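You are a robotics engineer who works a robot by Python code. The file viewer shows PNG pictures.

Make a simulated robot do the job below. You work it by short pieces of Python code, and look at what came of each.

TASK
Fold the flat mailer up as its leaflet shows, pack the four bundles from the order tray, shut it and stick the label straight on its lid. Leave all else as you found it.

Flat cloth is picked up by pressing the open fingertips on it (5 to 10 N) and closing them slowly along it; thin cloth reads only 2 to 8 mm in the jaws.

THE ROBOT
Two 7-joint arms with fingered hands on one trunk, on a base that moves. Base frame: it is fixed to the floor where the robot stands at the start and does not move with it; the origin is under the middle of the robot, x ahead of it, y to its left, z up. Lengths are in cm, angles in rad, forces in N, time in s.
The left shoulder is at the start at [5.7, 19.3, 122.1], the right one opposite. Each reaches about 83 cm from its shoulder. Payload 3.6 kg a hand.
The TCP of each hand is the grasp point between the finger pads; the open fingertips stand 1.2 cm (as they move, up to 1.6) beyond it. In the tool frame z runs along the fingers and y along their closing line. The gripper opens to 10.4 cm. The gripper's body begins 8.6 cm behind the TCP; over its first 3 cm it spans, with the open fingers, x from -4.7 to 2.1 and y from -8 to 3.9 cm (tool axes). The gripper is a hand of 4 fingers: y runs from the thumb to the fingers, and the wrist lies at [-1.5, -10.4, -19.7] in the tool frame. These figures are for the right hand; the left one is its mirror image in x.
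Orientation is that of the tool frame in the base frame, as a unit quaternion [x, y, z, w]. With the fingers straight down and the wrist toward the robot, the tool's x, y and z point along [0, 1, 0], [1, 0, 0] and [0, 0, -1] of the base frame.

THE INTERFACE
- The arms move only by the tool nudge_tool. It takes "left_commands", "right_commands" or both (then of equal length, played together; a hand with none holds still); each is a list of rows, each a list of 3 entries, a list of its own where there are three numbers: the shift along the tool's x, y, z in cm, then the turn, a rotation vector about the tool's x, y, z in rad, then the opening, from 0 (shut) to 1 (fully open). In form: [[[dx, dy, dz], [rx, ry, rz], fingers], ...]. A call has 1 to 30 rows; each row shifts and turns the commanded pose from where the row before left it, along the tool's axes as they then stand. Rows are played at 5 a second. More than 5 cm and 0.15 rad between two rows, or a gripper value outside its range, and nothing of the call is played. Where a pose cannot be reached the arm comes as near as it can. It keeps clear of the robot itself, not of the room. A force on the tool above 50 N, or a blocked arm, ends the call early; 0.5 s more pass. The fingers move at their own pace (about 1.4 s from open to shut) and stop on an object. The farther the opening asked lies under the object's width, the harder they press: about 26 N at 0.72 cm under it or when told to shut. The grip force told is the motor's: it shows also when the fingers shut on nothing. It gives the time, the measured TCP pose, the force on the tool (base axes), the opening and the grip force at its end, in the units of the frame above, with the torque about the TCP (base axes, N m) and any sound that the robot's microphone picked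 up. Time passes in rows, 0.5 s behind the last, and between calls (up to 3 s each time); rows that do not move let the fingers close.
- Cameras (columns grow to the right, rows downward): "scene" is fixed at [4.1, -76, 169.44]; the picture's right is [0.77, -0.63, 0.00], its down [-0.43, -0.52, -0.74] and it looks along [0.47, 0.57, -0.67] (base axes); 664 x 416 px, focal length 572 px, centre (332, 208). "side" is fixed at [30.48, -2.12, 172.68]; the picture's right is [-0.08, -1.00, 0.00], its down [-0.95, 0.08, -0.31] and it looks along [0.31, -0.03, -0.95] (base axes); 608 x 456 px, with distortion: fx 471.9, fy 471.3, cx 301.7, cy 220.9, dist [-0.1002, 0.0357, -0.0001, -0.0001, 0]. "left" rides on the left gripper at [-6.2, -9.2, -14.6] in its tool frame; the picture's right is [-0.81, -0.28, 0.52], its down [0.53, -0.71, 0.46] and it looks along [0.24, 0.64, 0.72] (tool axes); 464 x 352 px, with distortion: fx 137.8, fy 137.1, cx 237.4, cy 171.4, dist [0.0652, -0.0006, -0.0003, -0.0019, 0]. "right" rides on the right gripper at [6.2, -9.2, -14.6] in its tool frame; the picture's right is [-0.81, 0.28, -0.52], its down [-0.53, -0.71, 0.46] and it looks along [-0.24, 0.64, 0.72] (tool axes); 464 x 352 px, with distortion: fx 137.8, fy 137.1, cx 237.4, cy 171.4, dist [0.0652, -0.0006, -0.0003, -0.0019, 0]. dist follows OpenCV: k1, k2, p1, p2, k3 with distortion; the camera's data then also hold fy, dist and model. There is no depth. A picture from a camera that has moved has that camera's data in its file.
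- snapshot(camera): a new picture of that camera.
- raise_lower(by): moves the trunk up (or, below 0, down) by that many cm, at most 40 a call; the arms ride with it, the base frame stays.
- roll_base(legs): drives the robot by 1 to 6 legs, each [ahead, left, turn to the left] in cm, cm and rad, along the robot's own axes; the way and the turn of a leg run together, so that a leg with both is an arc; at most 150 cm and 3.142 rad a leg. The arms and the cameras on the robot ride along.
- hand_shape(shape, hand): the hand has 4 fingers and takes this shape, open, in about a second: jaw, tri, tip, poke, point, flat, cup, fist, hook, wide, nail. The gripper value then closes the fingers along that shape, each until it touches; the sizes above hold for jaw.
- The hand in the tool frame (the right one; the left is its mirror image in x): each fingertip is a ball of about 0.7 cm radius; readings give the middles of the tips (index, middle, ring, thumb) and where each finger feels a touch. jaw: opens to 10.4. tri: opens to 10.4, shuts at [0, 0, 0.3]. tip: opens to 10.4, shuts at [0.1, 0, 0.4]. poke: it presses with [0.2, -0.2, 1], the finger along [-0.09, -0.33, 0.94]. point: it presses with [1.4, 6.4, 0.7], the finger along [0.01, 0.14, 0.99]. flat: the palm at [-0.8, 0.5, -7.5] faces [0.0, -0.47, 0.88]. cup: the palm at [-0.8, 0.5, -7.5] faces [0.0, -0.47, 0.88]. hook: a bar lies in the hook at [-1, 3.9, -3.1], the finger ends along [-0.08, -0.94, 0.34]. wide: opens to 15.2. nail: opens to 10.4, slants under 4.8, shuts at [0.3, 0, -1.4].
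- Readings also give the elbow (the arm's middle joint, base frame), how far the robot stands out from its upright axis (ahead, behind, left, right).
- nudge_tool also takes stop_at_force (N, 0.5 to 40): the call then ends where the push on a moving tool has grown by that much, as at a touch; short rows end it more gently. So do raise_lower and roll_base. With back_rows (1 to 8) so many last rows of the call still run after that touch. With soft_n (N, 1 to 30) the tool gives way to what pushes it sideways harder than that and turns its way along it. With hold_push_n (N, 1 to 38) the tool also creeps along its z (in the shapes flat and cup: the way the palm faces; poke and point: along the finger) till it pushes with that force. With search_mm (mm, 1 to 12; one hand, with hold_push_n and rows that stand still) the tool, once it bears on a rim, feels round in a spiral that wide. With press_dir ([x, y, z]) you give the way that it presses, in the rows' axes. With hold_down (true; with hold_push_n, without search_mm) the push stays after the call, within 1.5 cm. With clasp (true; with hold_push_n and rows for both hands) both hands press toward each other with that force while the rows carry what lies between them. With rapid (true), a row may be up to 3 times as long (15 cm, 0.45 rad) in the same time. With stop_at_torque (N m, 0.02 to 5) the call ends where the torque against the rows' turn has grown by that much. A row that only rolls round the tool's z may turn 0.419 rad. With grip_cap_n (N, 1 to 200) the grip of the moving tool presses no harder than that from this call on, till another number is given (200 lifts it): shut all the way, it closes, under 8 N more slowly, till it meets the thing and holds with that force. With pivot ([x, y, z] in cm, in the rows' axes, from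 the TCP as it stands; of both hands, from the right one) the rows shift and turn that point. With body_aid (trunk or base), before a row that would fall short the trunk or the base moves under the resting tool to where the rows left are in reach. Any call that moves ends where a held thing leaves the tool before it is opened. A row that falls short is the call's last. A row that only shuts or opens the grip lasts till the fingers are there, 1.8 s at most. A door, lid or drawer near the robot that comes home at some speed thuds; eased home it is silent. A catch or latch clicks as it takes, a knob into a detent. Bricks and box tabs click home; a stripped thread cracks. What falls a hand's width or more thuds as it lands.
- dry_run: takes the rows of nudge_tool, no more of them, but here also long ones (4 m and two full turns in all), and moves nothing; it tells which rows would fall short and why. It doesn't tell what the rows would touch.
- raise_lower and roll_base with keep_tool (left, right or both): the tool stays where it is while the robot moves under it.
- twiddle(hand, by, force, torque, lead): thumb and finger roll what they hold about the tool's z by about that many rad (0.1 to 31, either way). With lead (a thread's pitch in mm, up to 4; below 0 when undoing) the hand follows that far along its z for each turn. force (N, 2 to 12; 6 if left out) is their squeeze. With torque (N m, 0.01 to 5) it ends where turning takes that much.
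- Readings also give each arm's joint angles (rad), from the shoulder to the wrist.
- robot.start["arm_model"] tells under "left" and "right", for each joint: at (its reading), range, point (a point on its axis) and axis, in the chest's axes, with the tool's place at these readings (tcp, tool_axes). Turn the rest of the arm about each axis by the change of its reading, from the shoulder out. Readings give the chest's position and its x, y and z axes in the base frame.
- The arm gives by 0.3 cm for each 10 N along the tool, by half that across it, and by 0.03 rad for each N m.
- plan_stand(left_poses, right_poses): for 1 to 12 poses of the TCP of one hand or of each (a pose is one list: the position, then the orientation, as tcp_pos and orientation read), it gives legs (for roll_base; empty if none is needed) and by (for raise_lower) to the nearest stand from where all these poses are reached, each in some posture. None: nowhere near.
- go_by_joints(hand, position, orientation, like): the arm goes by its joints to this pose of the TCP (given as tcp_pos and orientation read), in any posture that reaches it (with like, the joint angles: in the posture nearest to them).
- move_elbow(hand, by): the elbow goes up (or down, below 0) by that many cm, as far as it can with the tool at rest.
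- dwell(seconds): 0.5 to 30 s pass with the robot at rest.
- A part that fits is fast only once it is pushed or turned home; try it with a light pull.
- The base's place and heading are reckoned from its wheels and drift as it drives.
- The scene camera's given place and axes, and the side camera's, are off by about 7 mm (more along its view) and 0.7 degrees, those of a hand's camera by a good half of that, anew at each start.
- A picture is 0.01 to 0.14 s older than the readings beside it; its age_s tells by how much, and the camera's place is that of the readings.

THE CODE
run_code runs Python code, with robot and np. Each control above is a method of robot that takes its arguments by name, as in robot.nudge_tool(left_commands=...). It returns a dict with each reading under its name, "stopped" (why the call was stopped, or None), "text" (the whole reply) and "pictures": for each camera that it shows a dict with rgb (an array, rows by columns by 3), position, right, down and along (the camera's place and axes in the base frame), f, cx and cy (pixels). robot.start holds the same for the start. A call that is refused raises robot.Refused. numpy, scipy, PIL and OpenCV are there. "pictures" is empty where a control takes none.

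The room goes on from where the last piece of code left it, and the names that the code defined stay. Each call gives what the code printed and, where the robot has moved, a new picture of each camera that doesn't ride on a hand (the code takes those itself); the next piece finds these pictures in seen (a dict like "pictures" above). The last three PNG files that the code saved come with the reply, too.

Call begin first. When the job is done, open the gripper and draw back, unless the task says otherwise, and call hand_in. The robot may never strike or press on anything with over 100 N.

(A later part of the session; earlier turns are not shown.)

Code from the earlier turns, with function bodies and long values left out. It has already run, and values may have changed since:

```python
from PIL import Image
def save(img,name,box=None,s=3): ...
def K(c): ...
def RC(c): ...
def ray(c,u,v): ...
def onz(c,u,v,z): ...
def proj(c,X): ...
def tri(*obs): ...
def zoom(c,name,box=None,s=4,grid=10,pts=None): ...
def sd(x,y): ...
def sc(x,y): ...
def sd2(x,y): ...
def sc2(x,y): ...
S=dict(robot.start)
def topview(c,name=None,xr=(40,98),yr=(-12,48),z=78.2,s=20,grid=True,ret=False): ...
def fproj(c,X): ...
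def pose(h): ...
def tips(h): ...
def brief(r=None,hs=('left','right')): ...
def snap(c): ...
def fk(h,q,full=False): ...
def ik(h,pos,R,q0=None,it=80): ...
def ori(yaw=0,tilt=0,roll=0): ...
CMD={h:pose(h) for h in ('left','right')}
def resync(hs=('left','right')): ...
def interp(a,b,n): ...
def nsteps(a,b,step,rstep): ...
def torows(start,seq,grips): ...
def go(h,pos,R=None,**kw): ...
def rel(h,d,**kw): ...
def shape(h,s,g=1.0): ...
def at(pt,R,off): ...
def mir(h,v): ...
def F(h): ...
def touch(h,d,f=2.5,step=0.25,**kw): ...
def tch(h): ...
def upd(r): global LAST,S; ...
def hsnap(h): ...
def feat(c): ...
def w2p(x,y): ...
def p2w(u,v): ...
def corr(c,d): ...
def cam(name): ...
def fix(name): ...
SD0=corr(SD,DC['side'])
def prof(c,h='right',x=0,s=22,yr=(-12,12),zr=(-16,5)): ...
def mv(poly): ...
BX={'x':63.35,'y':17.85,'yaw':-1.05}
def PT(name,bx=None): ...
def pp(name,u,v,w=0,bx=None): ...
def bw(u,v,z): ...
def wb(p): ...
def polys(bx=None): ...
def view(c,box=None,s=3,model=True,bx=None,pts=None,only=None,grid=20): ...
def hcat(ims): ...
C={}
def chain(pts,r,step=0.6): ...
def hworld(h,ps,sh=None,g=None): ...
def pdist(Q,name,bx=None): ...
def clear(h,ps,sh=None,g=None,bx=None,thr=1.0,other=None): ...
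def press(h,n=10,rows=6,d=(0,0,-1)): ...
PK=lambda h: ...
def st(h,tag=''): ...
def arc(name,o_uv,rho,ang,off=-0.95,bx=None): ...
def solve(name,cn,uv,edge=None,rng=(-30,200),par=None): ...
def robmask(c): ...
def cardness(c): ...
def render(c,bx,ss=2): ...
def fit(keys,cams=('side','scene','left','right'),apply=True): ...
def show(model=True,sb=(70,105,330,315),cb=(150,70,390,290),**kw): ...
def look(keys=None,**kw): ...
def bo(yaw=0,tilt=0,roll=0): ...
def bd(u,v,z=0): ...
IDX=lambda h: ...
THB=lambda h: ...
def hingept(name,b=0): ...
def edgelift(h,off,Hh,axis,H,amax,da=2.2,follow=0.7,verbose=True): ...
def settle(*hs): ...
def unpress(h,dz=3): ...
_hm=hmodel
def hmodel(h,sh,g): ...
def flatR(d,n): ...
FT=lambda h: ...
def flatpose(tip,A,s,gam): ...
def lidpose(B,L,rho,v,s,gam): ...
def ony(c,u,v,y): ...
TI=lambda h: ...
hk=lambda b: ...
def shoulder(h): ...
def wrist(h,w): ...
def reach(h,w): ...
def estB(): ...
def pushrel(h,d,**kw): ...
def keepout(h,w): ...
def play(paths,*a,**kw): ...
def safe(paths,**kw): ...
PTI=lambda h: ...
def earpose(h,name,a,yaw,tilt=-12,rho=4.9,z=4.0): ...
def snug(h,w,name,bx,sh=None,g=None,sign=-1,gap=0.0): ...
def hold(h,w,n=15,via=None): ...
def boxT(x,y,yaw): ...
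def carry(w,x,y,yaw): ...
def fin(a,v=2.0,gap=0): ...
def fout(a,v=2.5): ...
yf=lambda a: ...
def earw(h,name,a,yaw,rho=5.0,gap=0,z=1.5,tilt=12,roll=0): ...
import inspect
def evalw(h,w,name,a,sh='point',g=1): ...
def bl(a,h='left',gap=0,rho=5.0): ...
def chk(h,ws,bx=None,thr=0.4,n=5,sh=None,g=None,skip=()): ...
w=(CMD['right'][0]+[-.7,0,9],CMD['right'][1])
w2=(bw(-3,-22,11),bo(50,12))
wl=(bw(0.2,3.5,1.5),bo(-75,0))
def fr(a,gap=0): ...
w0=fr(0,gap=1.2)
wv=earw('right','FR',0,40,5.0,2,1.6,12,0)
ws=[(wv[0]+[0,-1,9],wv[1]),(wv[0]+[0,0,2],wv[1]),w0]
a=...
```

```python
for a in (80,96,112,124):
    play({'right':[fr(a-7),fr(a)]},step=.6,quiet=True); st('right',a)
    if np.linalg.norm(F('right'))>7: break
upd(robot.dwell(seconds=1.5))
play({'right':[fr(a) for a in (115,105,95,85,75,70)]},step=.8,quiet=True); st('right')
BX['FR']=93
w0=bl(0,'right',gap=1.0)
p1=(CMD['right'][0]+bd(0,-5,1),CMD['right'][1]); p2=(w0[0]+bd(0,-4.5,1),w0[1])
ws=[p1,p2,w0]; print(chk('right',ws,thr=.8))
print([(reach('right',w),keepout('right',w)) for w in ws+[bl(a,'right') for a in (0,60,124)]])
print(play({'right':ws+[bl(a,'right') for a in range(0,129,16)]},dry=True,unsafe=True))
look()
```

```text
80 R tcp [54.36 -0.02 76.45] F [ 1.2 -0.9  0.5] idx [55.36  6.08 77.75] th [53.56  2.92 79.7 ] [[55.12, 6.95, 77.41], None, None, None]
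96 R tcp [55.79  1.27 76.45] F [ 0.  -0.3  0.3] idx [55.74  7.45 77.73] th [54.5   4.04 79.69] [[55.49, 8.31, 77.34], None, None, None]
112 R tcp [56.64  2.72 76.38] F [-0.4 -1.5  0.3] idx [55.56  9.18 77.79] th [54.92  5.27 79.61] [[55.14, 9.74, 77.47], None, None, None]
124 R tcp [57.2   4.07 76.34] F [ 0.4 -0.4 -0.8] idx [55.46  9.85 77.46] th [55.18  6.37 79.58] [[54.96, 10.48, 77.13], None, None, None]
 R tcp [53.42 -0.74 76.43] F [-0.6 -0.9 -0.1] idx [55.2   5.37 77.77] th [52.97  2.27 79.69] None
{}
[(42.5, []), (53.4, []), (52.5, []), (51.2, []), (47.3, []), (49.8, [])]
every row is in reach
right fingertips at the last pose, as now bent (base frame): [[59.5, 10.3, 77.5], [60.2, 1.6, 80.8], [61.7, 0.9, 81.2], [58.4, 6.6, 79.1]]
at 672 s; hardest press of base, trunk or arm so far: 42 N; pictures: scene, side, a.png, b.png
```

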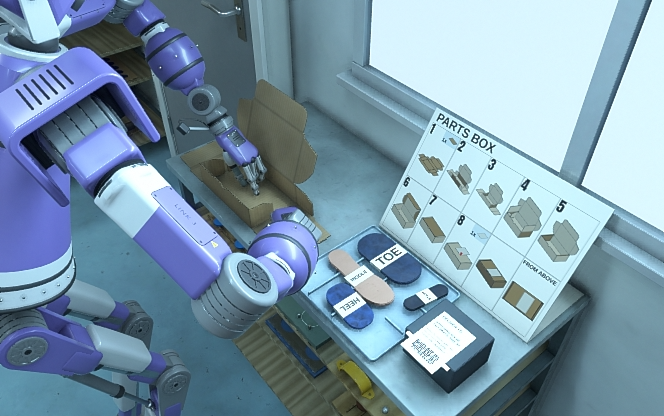

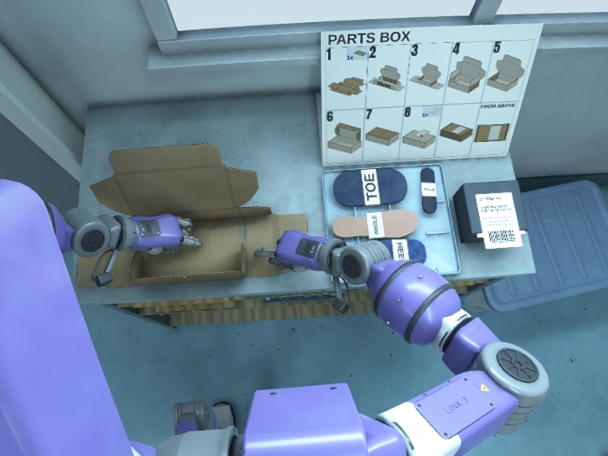

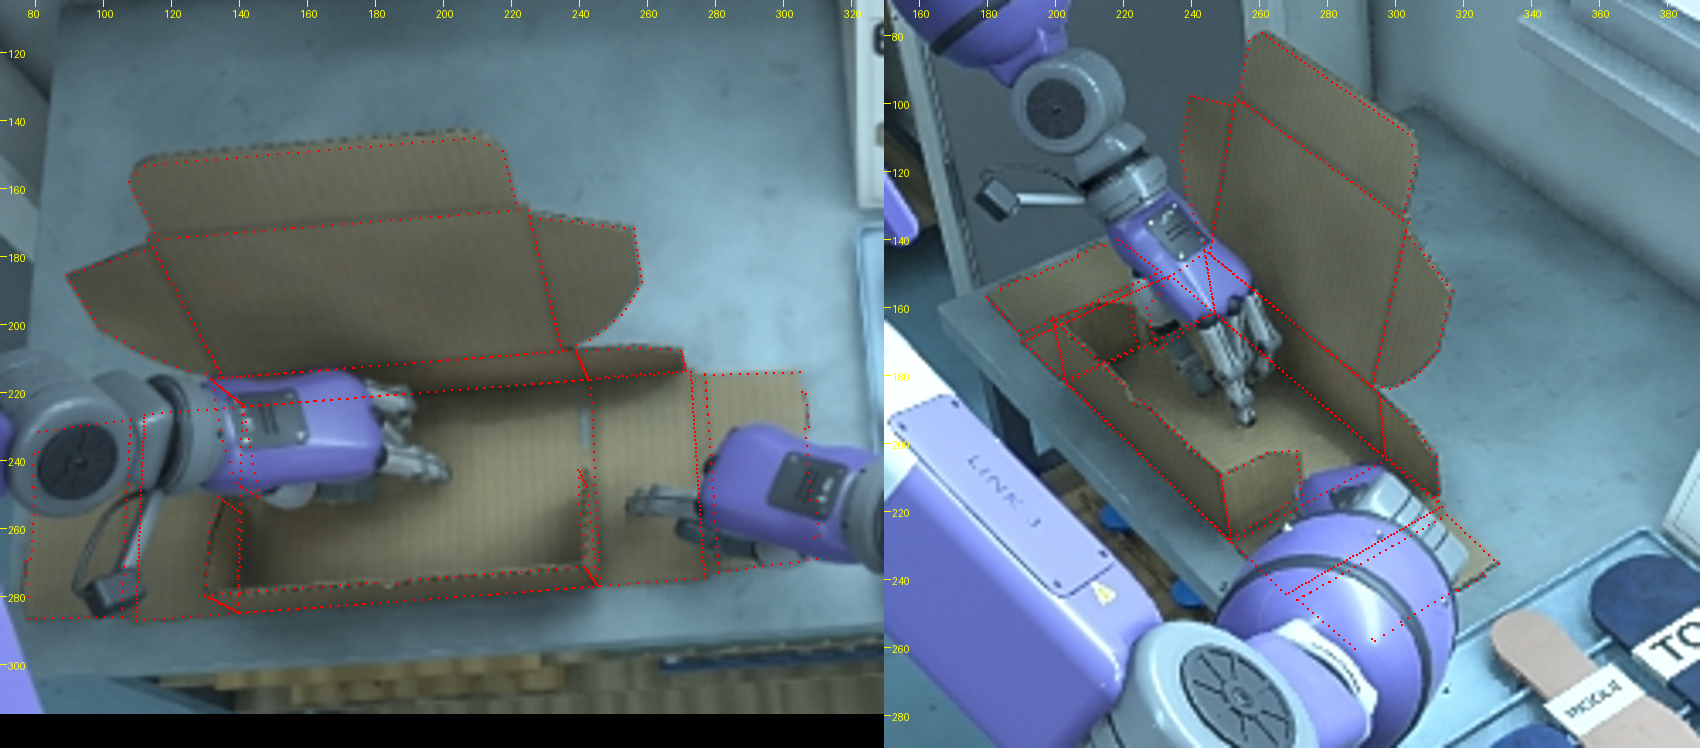

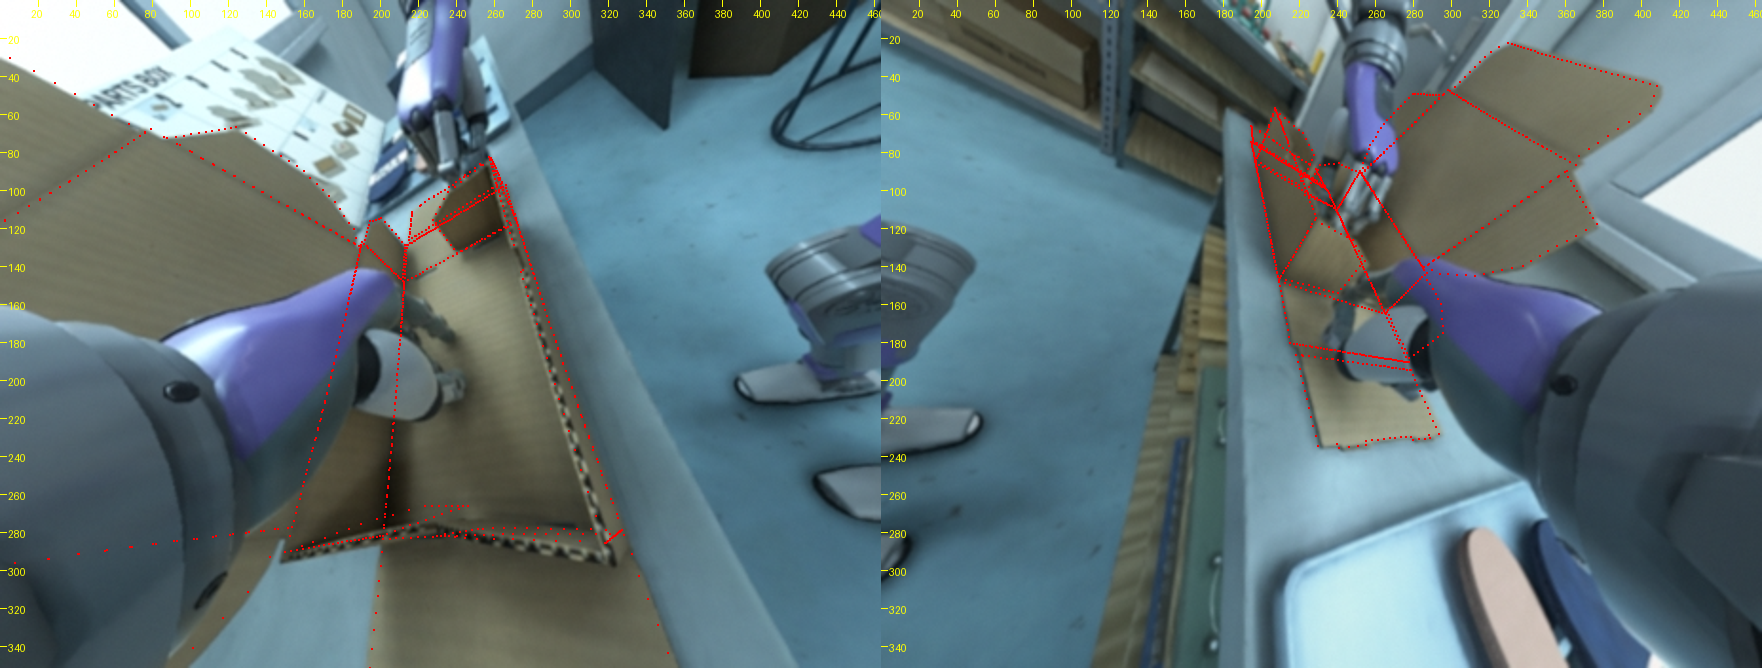

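```python
BX['FR']=91; BX['F']=87.5
safe({'right':ws},step=2); settle('right'); st('right')
for a in (0,16,32,48,64,80,96,110,121):
    play({'right':[bl(a-7,'right'),bl(a,'right')]},step=.6,quiet=True); st('right',a)
    if np.linalg.norm(F('right'))>7: break
upd(robot.dwell(seconds=1.5))
play({'right':[bl(x,'right') for x in np.linspace(a,min(a,70),6)]},step=.8,quiet=True); st('right')
BX['BR']=92; look()
```

```text
R tcp [64.35 -3.03 76.41] F [ 0.5  0.2 -0.2] idx [66.54  2.89 77.97] th [64.48 -0.3  79.93] None
0 R tcp [62.59 -2.9  76.16] F [-0.1 -0.4 -0.2] idx [64.78  3.02 77.72] th [62.72 -0.17 79.68] None
16 R tcp [61.31 -2.98 76.13] F [0.7 0.5 0.7] idx [63.4   2.97 77.64] th [61.44 -0.24 79.65] [[62.79, 3.19, 77.76], None, None, None]
32 R tcp [59.77 -2.62 76.01] F [ 1.1 -1.   0.7] idx [61.96  3.38 77.52] th [59.9   0.12 79.53] [[61.44, 3.63, 77.42], None, None, None]
48 R tcp [58.7  -1.87 76.07] F [-0.1 -0.7 -0.1] idx [60.71  3.86 77.58] th [58.83  0.87 79.59] [[60.62, 4.83, 77.29], None, None, None]
64 R tcp [57.86 -0.94 75.8 ] F [ 1.  -0.8  0.8] idx [59.75  4.72 77.34] th [57.91  1.81 79.31] [[59.6, 5.58, 77.02], None, None, None]
80 R tcp [57.7   0.22 75.63] F [ 0.  -0.8 -0.2] idx [59.08  6.3  77.32] th [57.36  2.93 79.15] [[58.99, 7.13, 76.99], None, None, None]
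96 R tcp [58.07  1.59 75.69] F [-0.3 -0.9  1. ] idx [58.93  7.47 77.27] th [57.37  4.24 79.21] [[58.7, 8.28, 76.99], None, None, None]
110 R tcp [58.63  2.58 75.61] F [ 0.1 -0.8  0.3] idx [58.96  8.76 77.44] th [57.59  5.14 79.11] [[59.45, 9.37, 77.07], None, None, None]
121 R tcp [59.32  3.67 75.56] F [-0.5 -0.2  0.4] idx [59.31  9.78 77.44] th [58.03  6.15 79.03] [[59.88, 10.38, 77.13], None, None, None]
 R tcp [57.73 -0.55 75.73] F [0.5 0.5 0.4] idx [59.6   5.49 77.35] th [57.63  2.18 79.25] None
at 698 s; hardest press of base, trunk or arm so far: 42 N; pictures: scene, side, a.png, b.png
```

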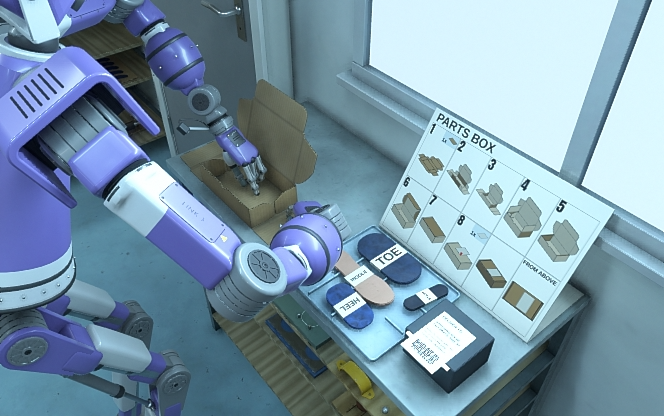

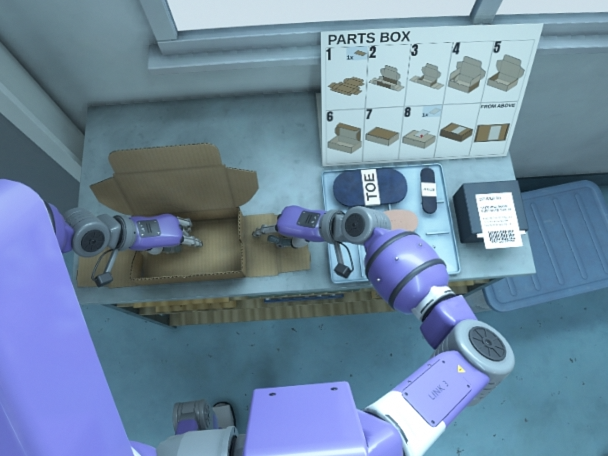

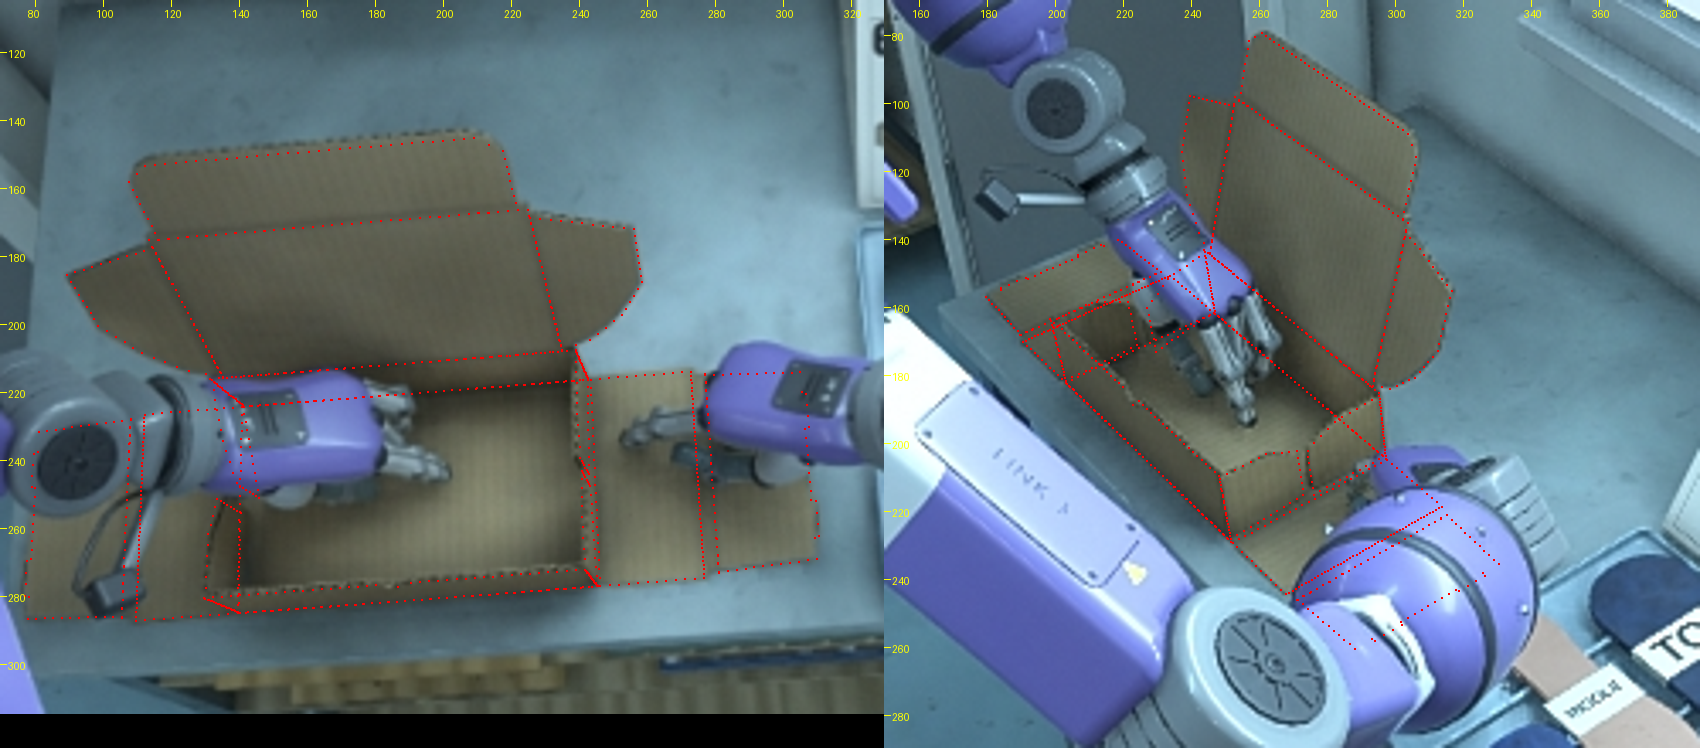

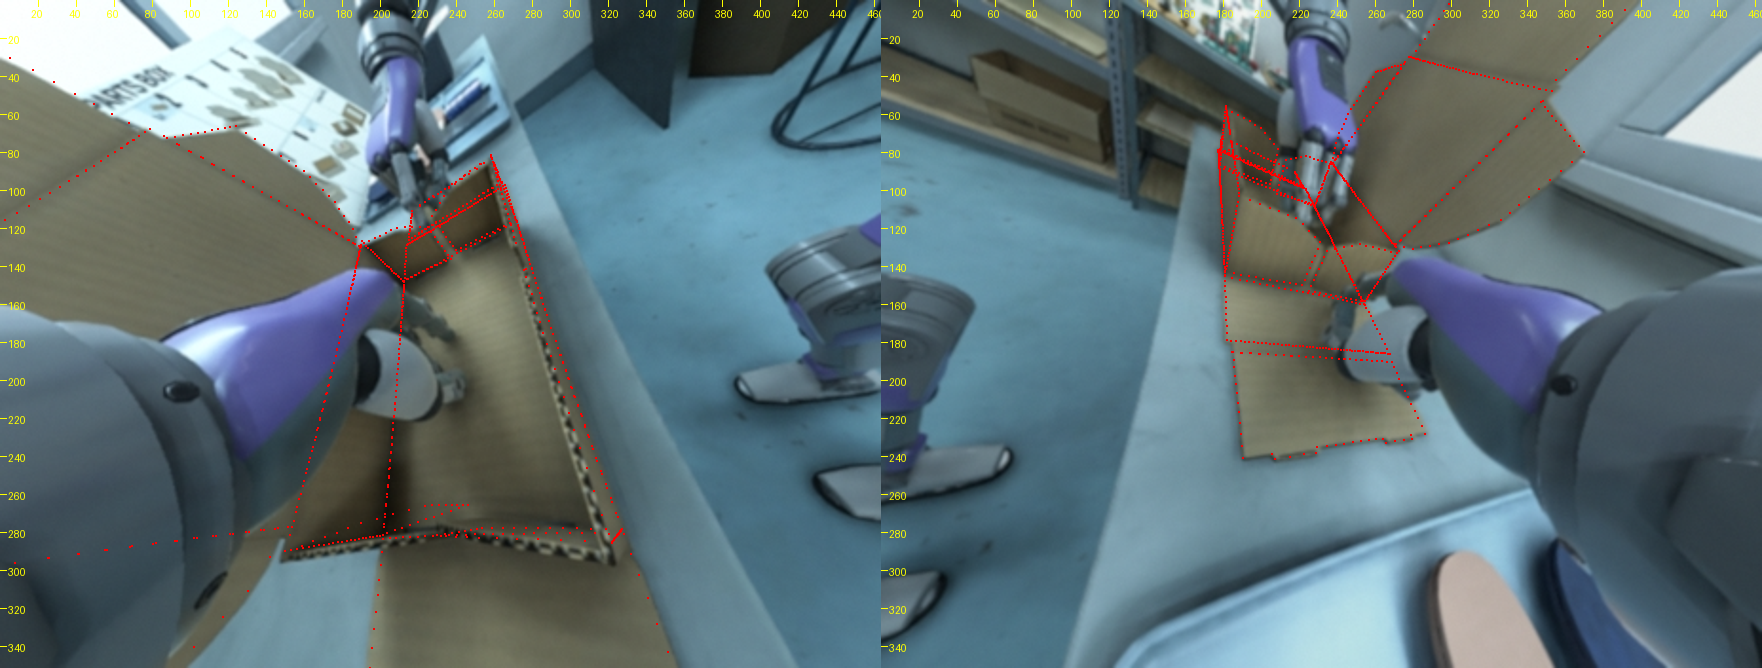

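```python
import linecache
print(IDX('right') if callable(IDX) else IDX, THB('right') if callable(THB) else THB)
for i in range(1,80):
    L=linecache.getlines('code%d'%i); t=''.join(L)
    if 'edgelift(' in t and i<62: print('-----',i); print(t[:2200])
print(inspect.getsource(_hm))
```

```text
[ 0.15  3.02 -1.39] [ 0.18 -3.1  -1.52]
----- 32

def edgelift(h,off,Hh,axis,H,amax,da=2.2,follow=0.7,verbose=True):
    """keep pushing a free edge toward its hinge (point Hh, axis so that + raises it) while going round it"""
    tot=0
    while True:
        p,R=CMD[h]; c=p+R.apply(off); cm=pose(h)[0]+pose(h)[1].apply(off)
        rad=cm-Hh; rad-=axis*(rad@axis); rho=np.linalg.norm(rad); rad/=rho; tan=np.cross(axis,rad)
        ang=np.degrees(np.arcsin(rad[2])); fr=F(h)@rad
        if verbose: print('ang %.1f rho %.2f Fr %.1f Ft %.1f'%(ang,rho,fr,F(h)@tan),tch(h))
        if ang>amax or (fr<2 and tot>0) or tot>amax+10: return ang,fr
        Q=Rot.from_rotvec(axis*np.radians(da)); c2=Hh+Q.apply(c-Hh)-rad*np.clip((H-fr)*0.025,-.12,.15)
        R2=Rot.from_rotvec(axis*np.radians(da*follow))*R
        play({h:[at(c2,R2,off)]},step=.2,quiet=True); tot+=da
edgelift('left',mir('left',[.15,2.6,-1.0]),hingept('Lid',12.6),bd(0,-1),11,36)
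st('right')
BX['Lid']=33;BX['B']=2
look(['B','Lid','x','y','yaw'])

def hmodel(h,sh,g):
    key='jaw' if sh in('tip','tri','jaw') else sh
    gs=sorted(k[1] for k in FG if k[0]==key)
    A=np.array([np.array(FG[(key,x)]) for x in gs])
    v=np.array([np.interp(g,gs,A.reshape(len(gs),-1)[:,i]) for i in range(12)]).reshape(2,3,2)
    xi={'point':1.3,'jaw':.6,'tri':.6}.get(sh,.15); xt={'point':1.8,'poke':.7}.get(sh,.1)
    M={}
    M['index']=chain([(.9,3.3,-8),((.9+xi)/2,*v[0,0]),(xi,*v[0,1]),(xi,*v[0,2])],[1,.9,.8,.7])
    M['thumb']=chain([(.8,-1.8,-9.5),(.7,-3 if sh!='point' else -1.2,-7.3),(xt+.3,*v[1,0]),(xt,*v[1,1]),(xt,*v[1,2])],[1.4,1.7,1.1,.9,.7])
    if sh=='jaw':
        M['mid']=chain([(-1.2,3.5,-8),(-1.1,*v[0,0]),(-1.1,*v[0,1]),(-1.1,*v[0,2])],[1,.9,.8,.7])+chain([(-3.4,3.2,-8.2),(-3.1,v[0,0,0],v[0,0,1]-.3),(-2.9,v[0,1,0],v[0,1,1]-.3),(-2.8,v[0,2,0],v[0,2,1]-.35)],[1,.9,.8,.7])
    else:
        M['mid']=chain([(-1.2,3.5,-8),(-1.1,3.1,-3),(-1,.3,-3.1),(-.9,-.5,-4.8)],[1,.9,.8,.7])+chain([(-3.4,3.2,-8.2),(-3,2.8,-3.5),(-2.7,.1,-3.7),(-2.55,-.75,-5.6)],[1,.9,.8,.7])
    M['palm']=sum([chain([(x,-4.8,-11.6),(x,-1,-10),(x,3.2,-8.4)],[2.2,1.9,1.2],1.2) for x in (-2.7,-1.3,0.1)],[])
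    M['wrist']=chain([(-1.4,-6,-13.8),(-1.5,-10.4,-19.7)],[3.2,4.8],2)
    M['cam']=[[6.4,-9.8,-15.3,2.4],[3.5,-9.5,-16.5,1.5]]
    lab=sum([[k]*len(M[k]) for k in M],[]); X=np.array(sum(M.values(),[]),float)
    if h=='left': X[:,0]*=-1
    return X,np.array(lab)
at 698 s; hardest press of base, trunk or arm so far: 42 N; pictures: none, as the robot has not moved
```

```python
BX['F']=86.5;BX['BR']=93
safe({'right':[(CMD['right'][0]+bd(-1,-3,1),CMD['right'][1]),(bw(-1,-22,9),bo(80,0))]})
shape('right','nail'); play({'right':[CMD['right']]},grip=.4,quiet=True,hold=2); print(S['right_fingertips'])
look()
a=topview(C['right'],xr=(46,70),yr=(-18,12),z=76.3,s=28); b=topview(SD0,xr=(46,70),yr=(-18,12),z=76.3,s=28)
Image.fromarray(hcat([np.array(a),np.array(b)])).save('c.png')
```

```text
[[0.12, 2.85, -1.38], [-0.99, -0.39, -4.72], [-2.51, -0.67, -5.53], [0.11, -2.91, -1.56]]
at 708 s; hardest press of base, trunk or arm so far: 42 N; pictures: scene, side, a.png, b.png, c.png
```

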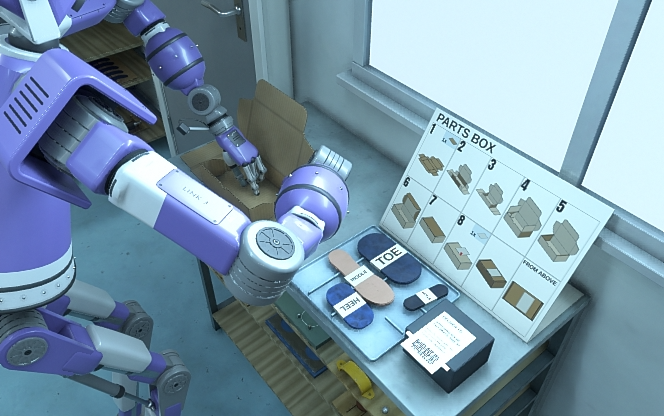

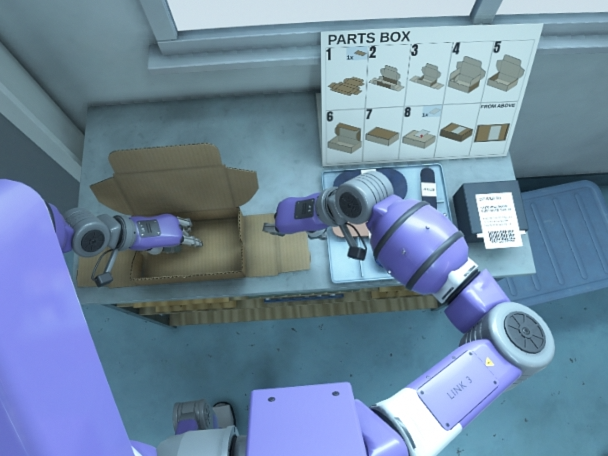

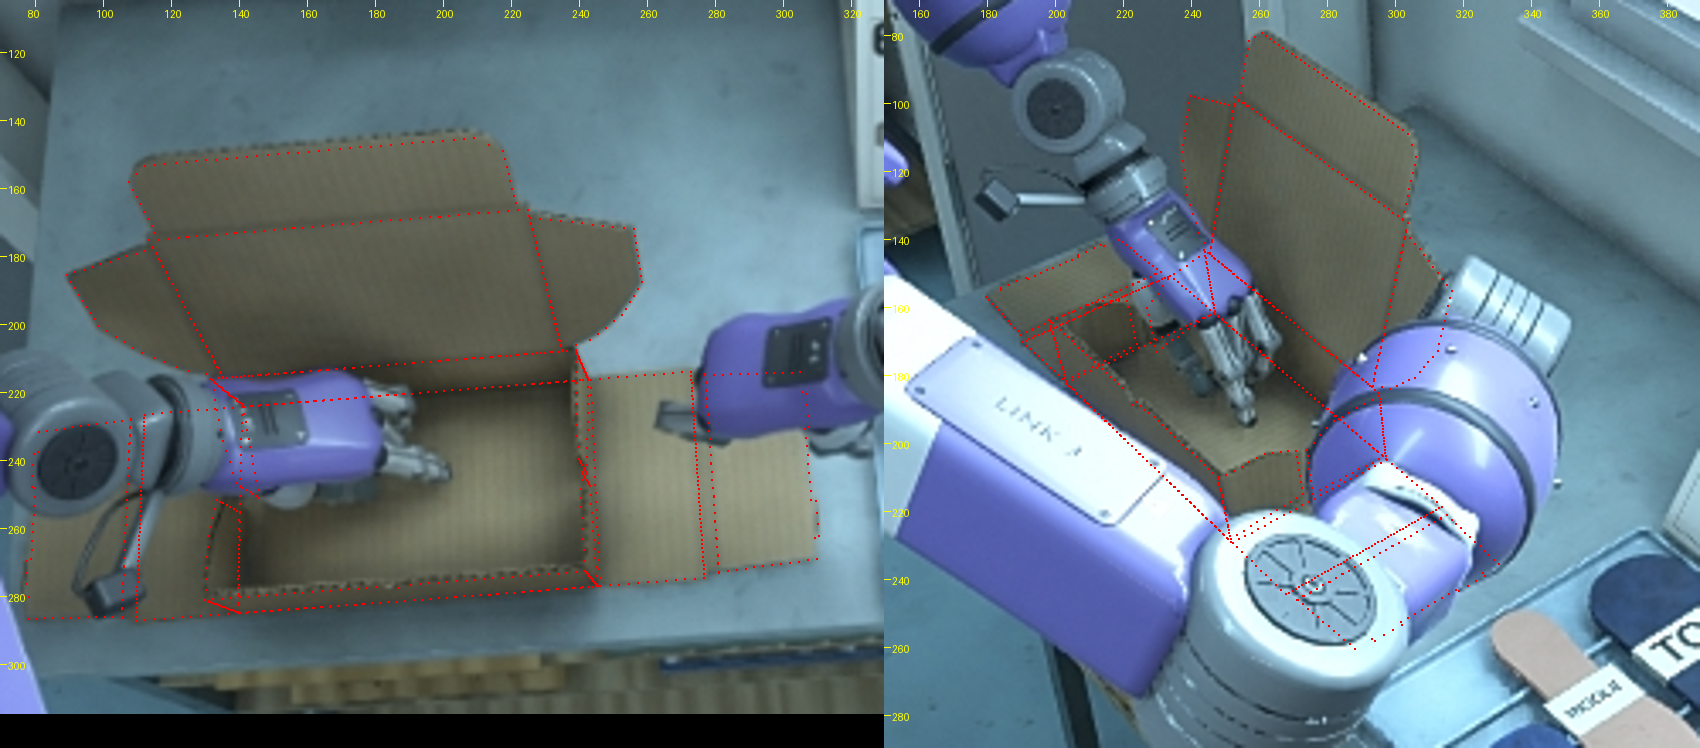

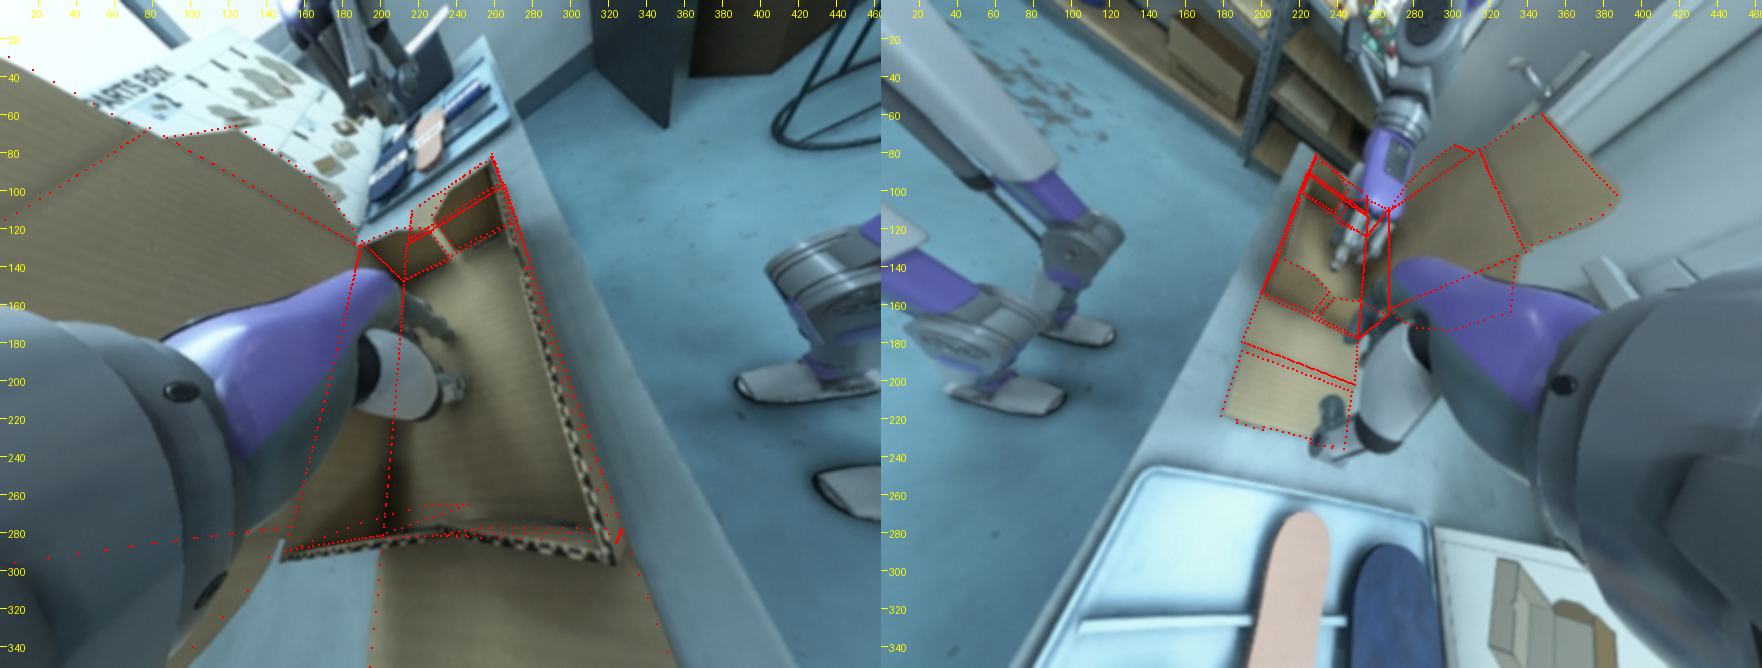

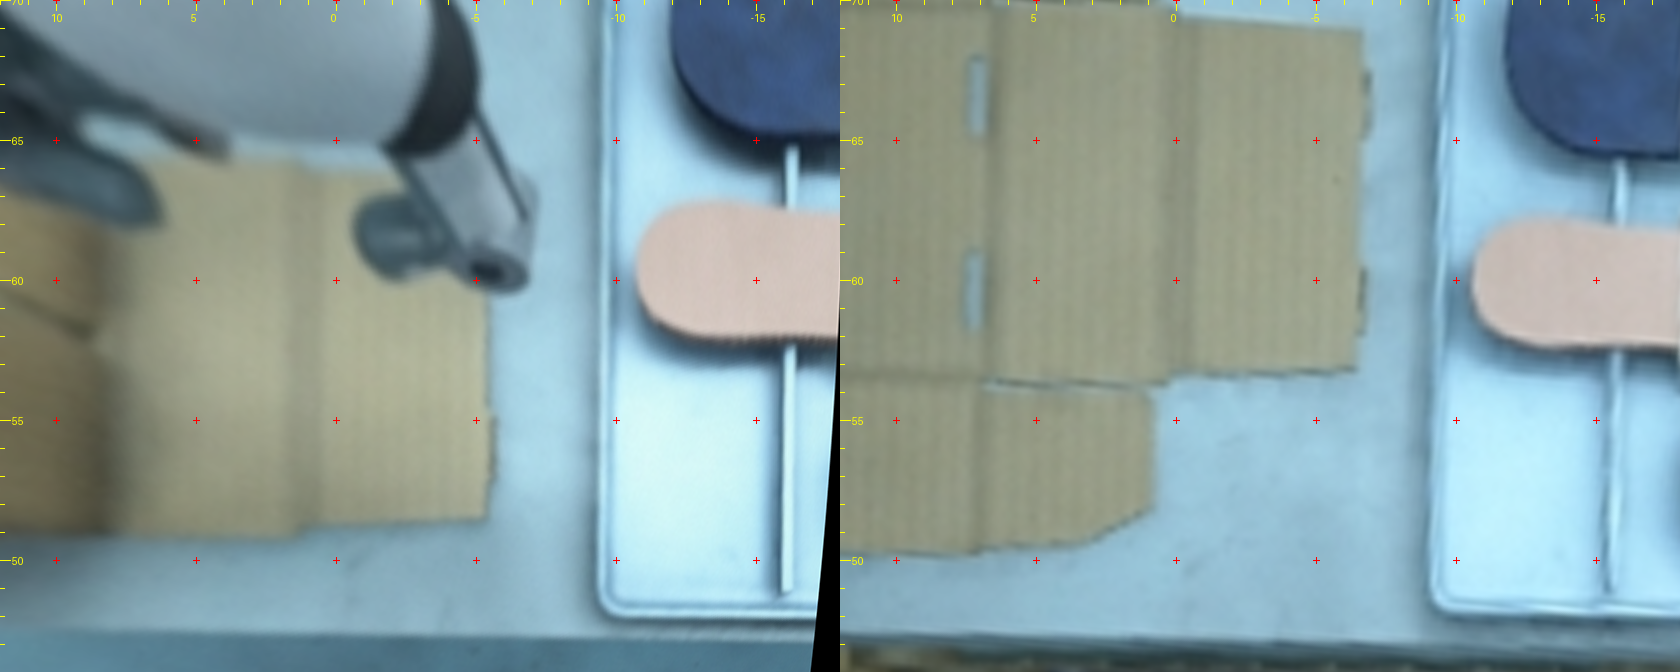

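```python
press('left',22,6); st('left')
TH4=lambda h: mir(h,[0.11,-2.91,-1.56])
Rr=bo(68,5); pr=at(bw(-0.3,-25.5,1.5),Rr,TH4('right'))
print(clear('right',pr,'nail',.4,thr=1.2,other=True))
safe({'right':[(pr[0]+[0,0,4],Rr),pr]},step=1.5); settle('right'); st('right')
r=touch('right',[0,0,-1.3],f=2.5,step=.12); st('right'); print(wb(tips('right')[3]),wb(tips('right')[0]))
nd=bd(0,1)
for i in range(10):
    r=rel('right',nd*0.12,step=.15,hold=1,quiet=True); st('right',i)
    if F('right')@nd<-6: break
look()
```

```text
L tcp [57.96 22.31 77.37] F [-1.5  3.3 21.2] idx [58.58 17.43 76.96] th [57.88 21.81 77.37] [[58.49, 16.86, 76.41], [58.48, 22.63, 76.63], None, None]
{'IR-thumb': 0.8, 'IR-index': 0.8, 'table-thumb': 0.8, 'table-index': 1.1, 'tray-thumb': -0.9, 'HH index/index': 15.7}
 R tcp [58.38 -3.86 76.15] F [-0.1  0.5  0.4] idx [59.28 -1.3  77.78] th [57.13 -6.63 77.44] [None, None, None, [56.56, -9.4, 77.18]]
 R tcp [58.1  -3.81 75.59] F [-0.3  1.4  1.5] idx [59.01 -1.25 77.22] th [56.71 -6.52 76.82] [None, None, None, [57.11, -6.95, 76.04]]
[ -0.66 -25.52   0.82] [  1.61 -20.24   1.22]
0 R tcp [58.31 -3.77 75.52] F [ 0.9 -0.2  1.4] idx [59.22 -1.21 77.15] th [56.89 -6.48 76.78] [None, None, None, [57.27, -6.74, 75.88]]
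1 R tcp [58.29 -3.66 75.64] F [-0.9 -0.4  2.4] idx [59.2  -1.1  77.27] th [56.87 -6.37 76.9 ] [None, None, None, [57.16, -6.64, 76.08]]
2 R tcp [58.3  -3.44 75.5 ] F [ 0.2 -0.3  1.2] idx [59.21 -0.88 77.13] th [57.09 -6.16 76.73] [None, None, None, [57.38, -6.47, 75.87]]
3 R tcp [58.28 -3.42 75.6 ] F [ 0.  -0.6  0.3] idx [59.19 -0.86 77.23] th [57.07 -6.14 76.83] [None, None, None, [57.3, -6.47, 76.08]]
4 R tcp [58.36 -3.37 75.59] F [ 0.9 -2.1  1.4] idx [59.27 -0.81 77.22] th [57.02 -6.01 76.82] [None, None, None, [57.0, -5.89, 76.09]]
5 R tcp [58.31 -3.24 75.55] F [ 0.2 -3.6  3.1] idx [59.21 -0.67 77.18] th [56.97 -5.88 76.78] [None, None, None, [56.79, -5.74, 75.97]]
6 R tcp [58.29 -3.26 75.51] F [ 1.3 -5.8  1.4] idx [59.19 -0.69 77.13] th [56.95 -5.9  76.75] [None, None, None, [56.74, -5.53, 76.09]]
7 R tcp [58.39 -3.26 75.5 ] F [-0.5 -7.5  1.8] idx [59.28 -0.69 77.12] th [56.91 -5.96 76.69] [None, None, None, [56.77, -5.42, 76.13]]
at 727 s; hardest press of base, trunk or arm so far: 42 N; pictures: scene, side, a.png, b.png
```

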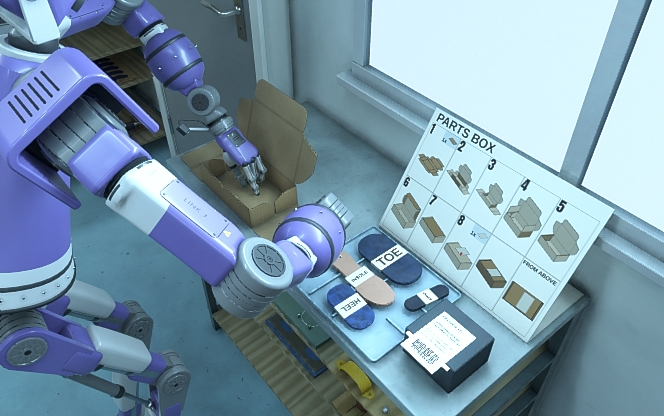

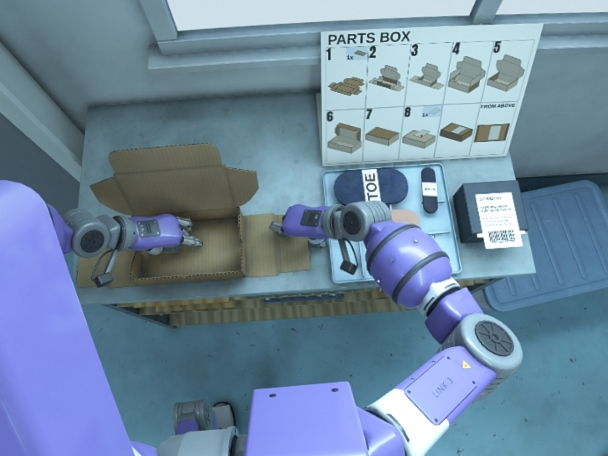

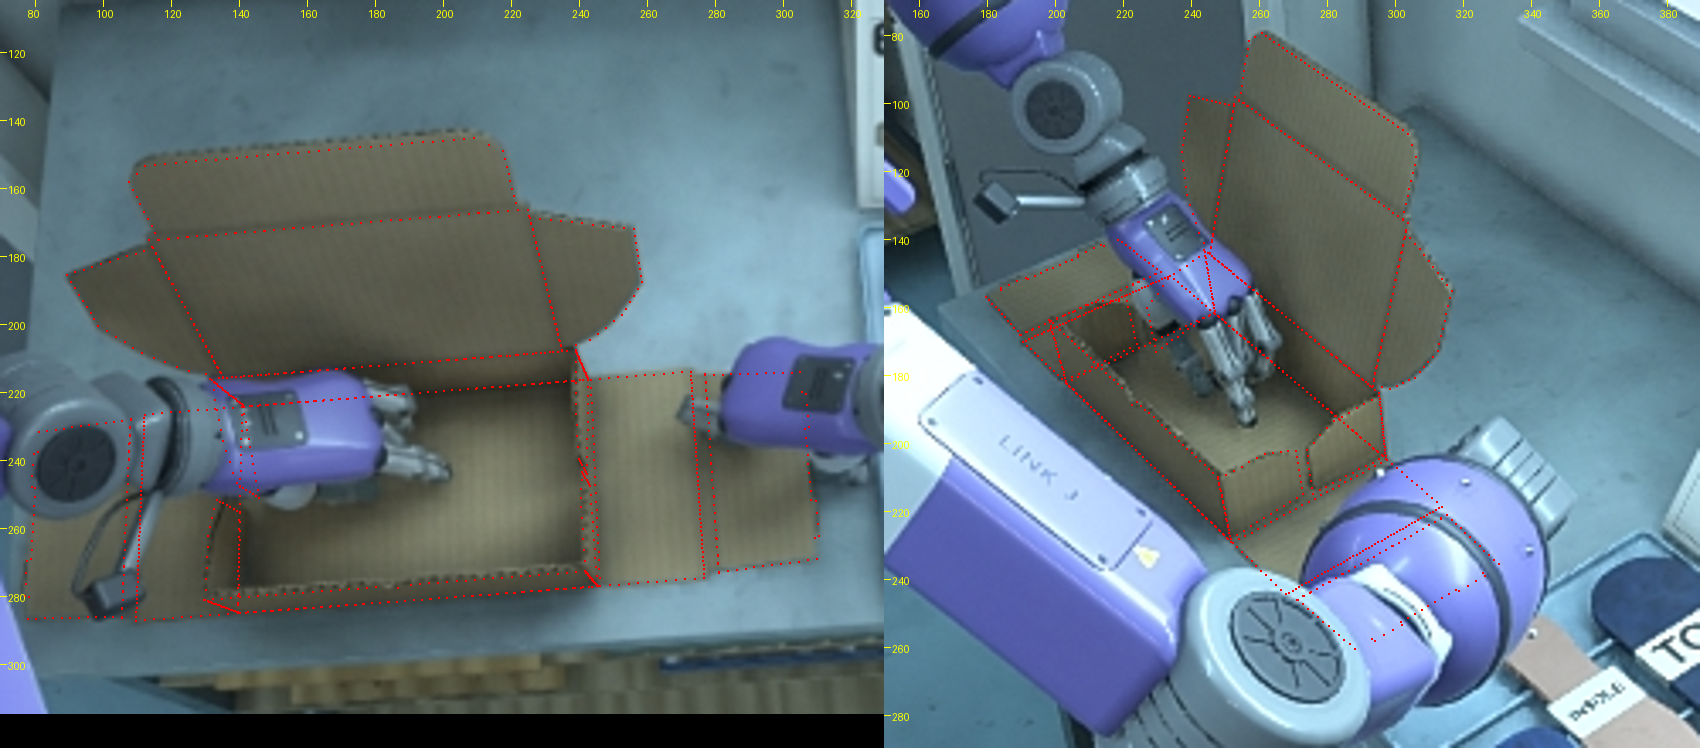

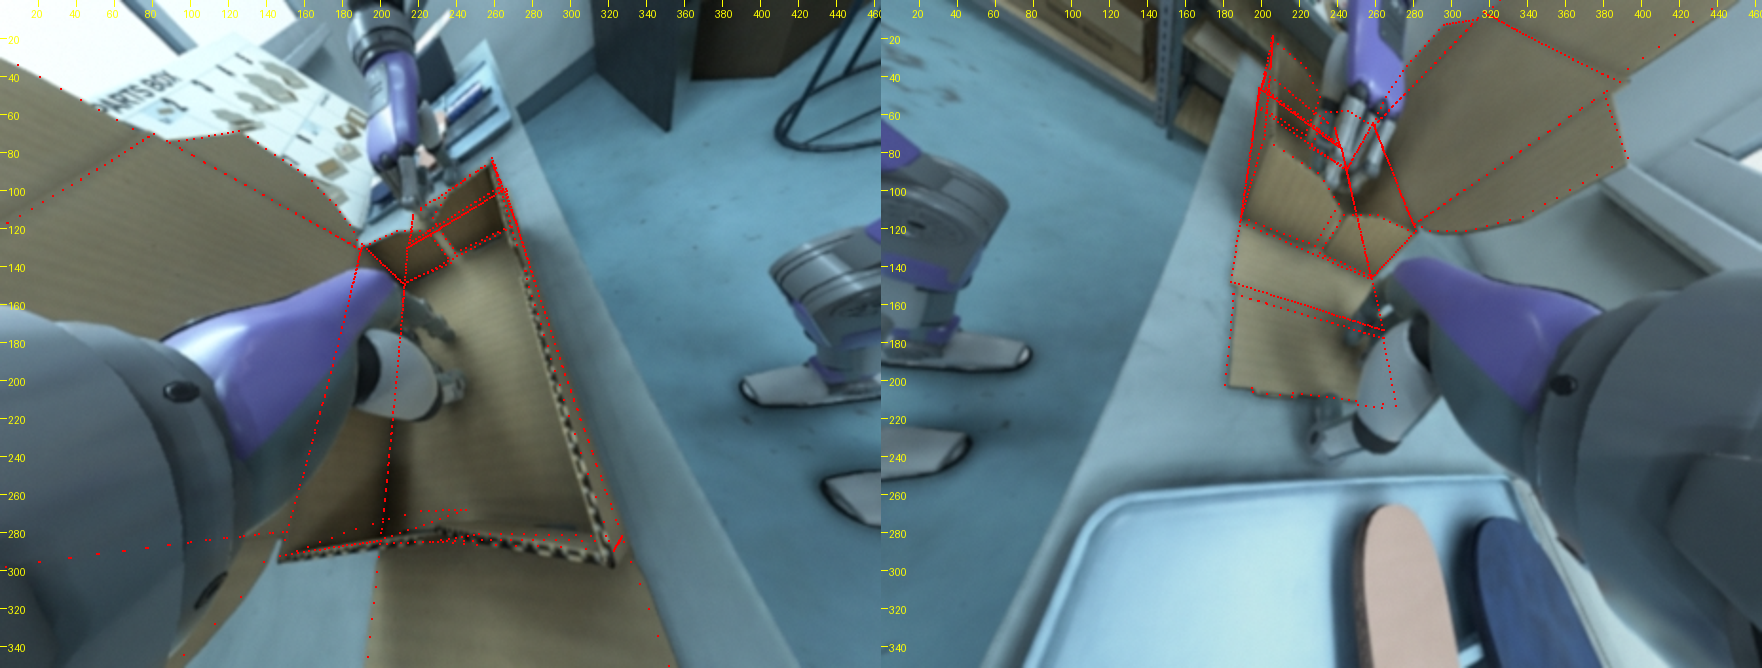

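```python
edgelift('right',mir('right',[0.11,-2.35,-2.05]),hingept('SR',-.7),bd(-1,0),7.5,45,da=2.5,follow=0.6)
st('left'); BX['SR']=45; look()
```

```text
ang 5.1 rho 13.45 Fr 7.6 Ft 1.1 [None, None, None, [56.77, -5.42, 76.13]]
ang 7.6 rho 13.48 Fr 10.6 Ft -1.0 [None, None, None, [56.38, -5.18, 76.72]]
ang 10.1 rho 13.54 Fr 8.7 Ft -1.4 [None, None, None, [56.67, -5.15, 77.33]]
ang 12.7 rho 13.53 Fr 8.3 Ft -0.6 [None, None, None, [56.57, -5.1, 77.8]]
ang 15.0 rho 13.54 Fr 4.4 Ft -0.5 [None, None, None, [56.57, -5.02, 78.48]]
ang 17.5 rho 13.35 Fr 6.2 Ft -1.0 [None, None, None, [56.54, -4.69, 78.94]]
ang 19.6 rho 13.33 Fr 5.5 Ft -0.4 [None, None, None, [56.6, -4.51, 79.45]]
ang 23.1 rho 13.13 Fr 1.2 Ft 0.2 None
 L tcp [57.96 22.3  77.36] F [-1.5  3.5 20.6] idx [58.58 17.42 76.95] th [57.88 21.8  77.36] [[58.46, 16.8, 76.43], [58.45, 22.6, 76.6], None, None]
at 740 s; hardest press of base, trunk or arm so far: 42 N; pictures: scene, side, a.png, b.png
```

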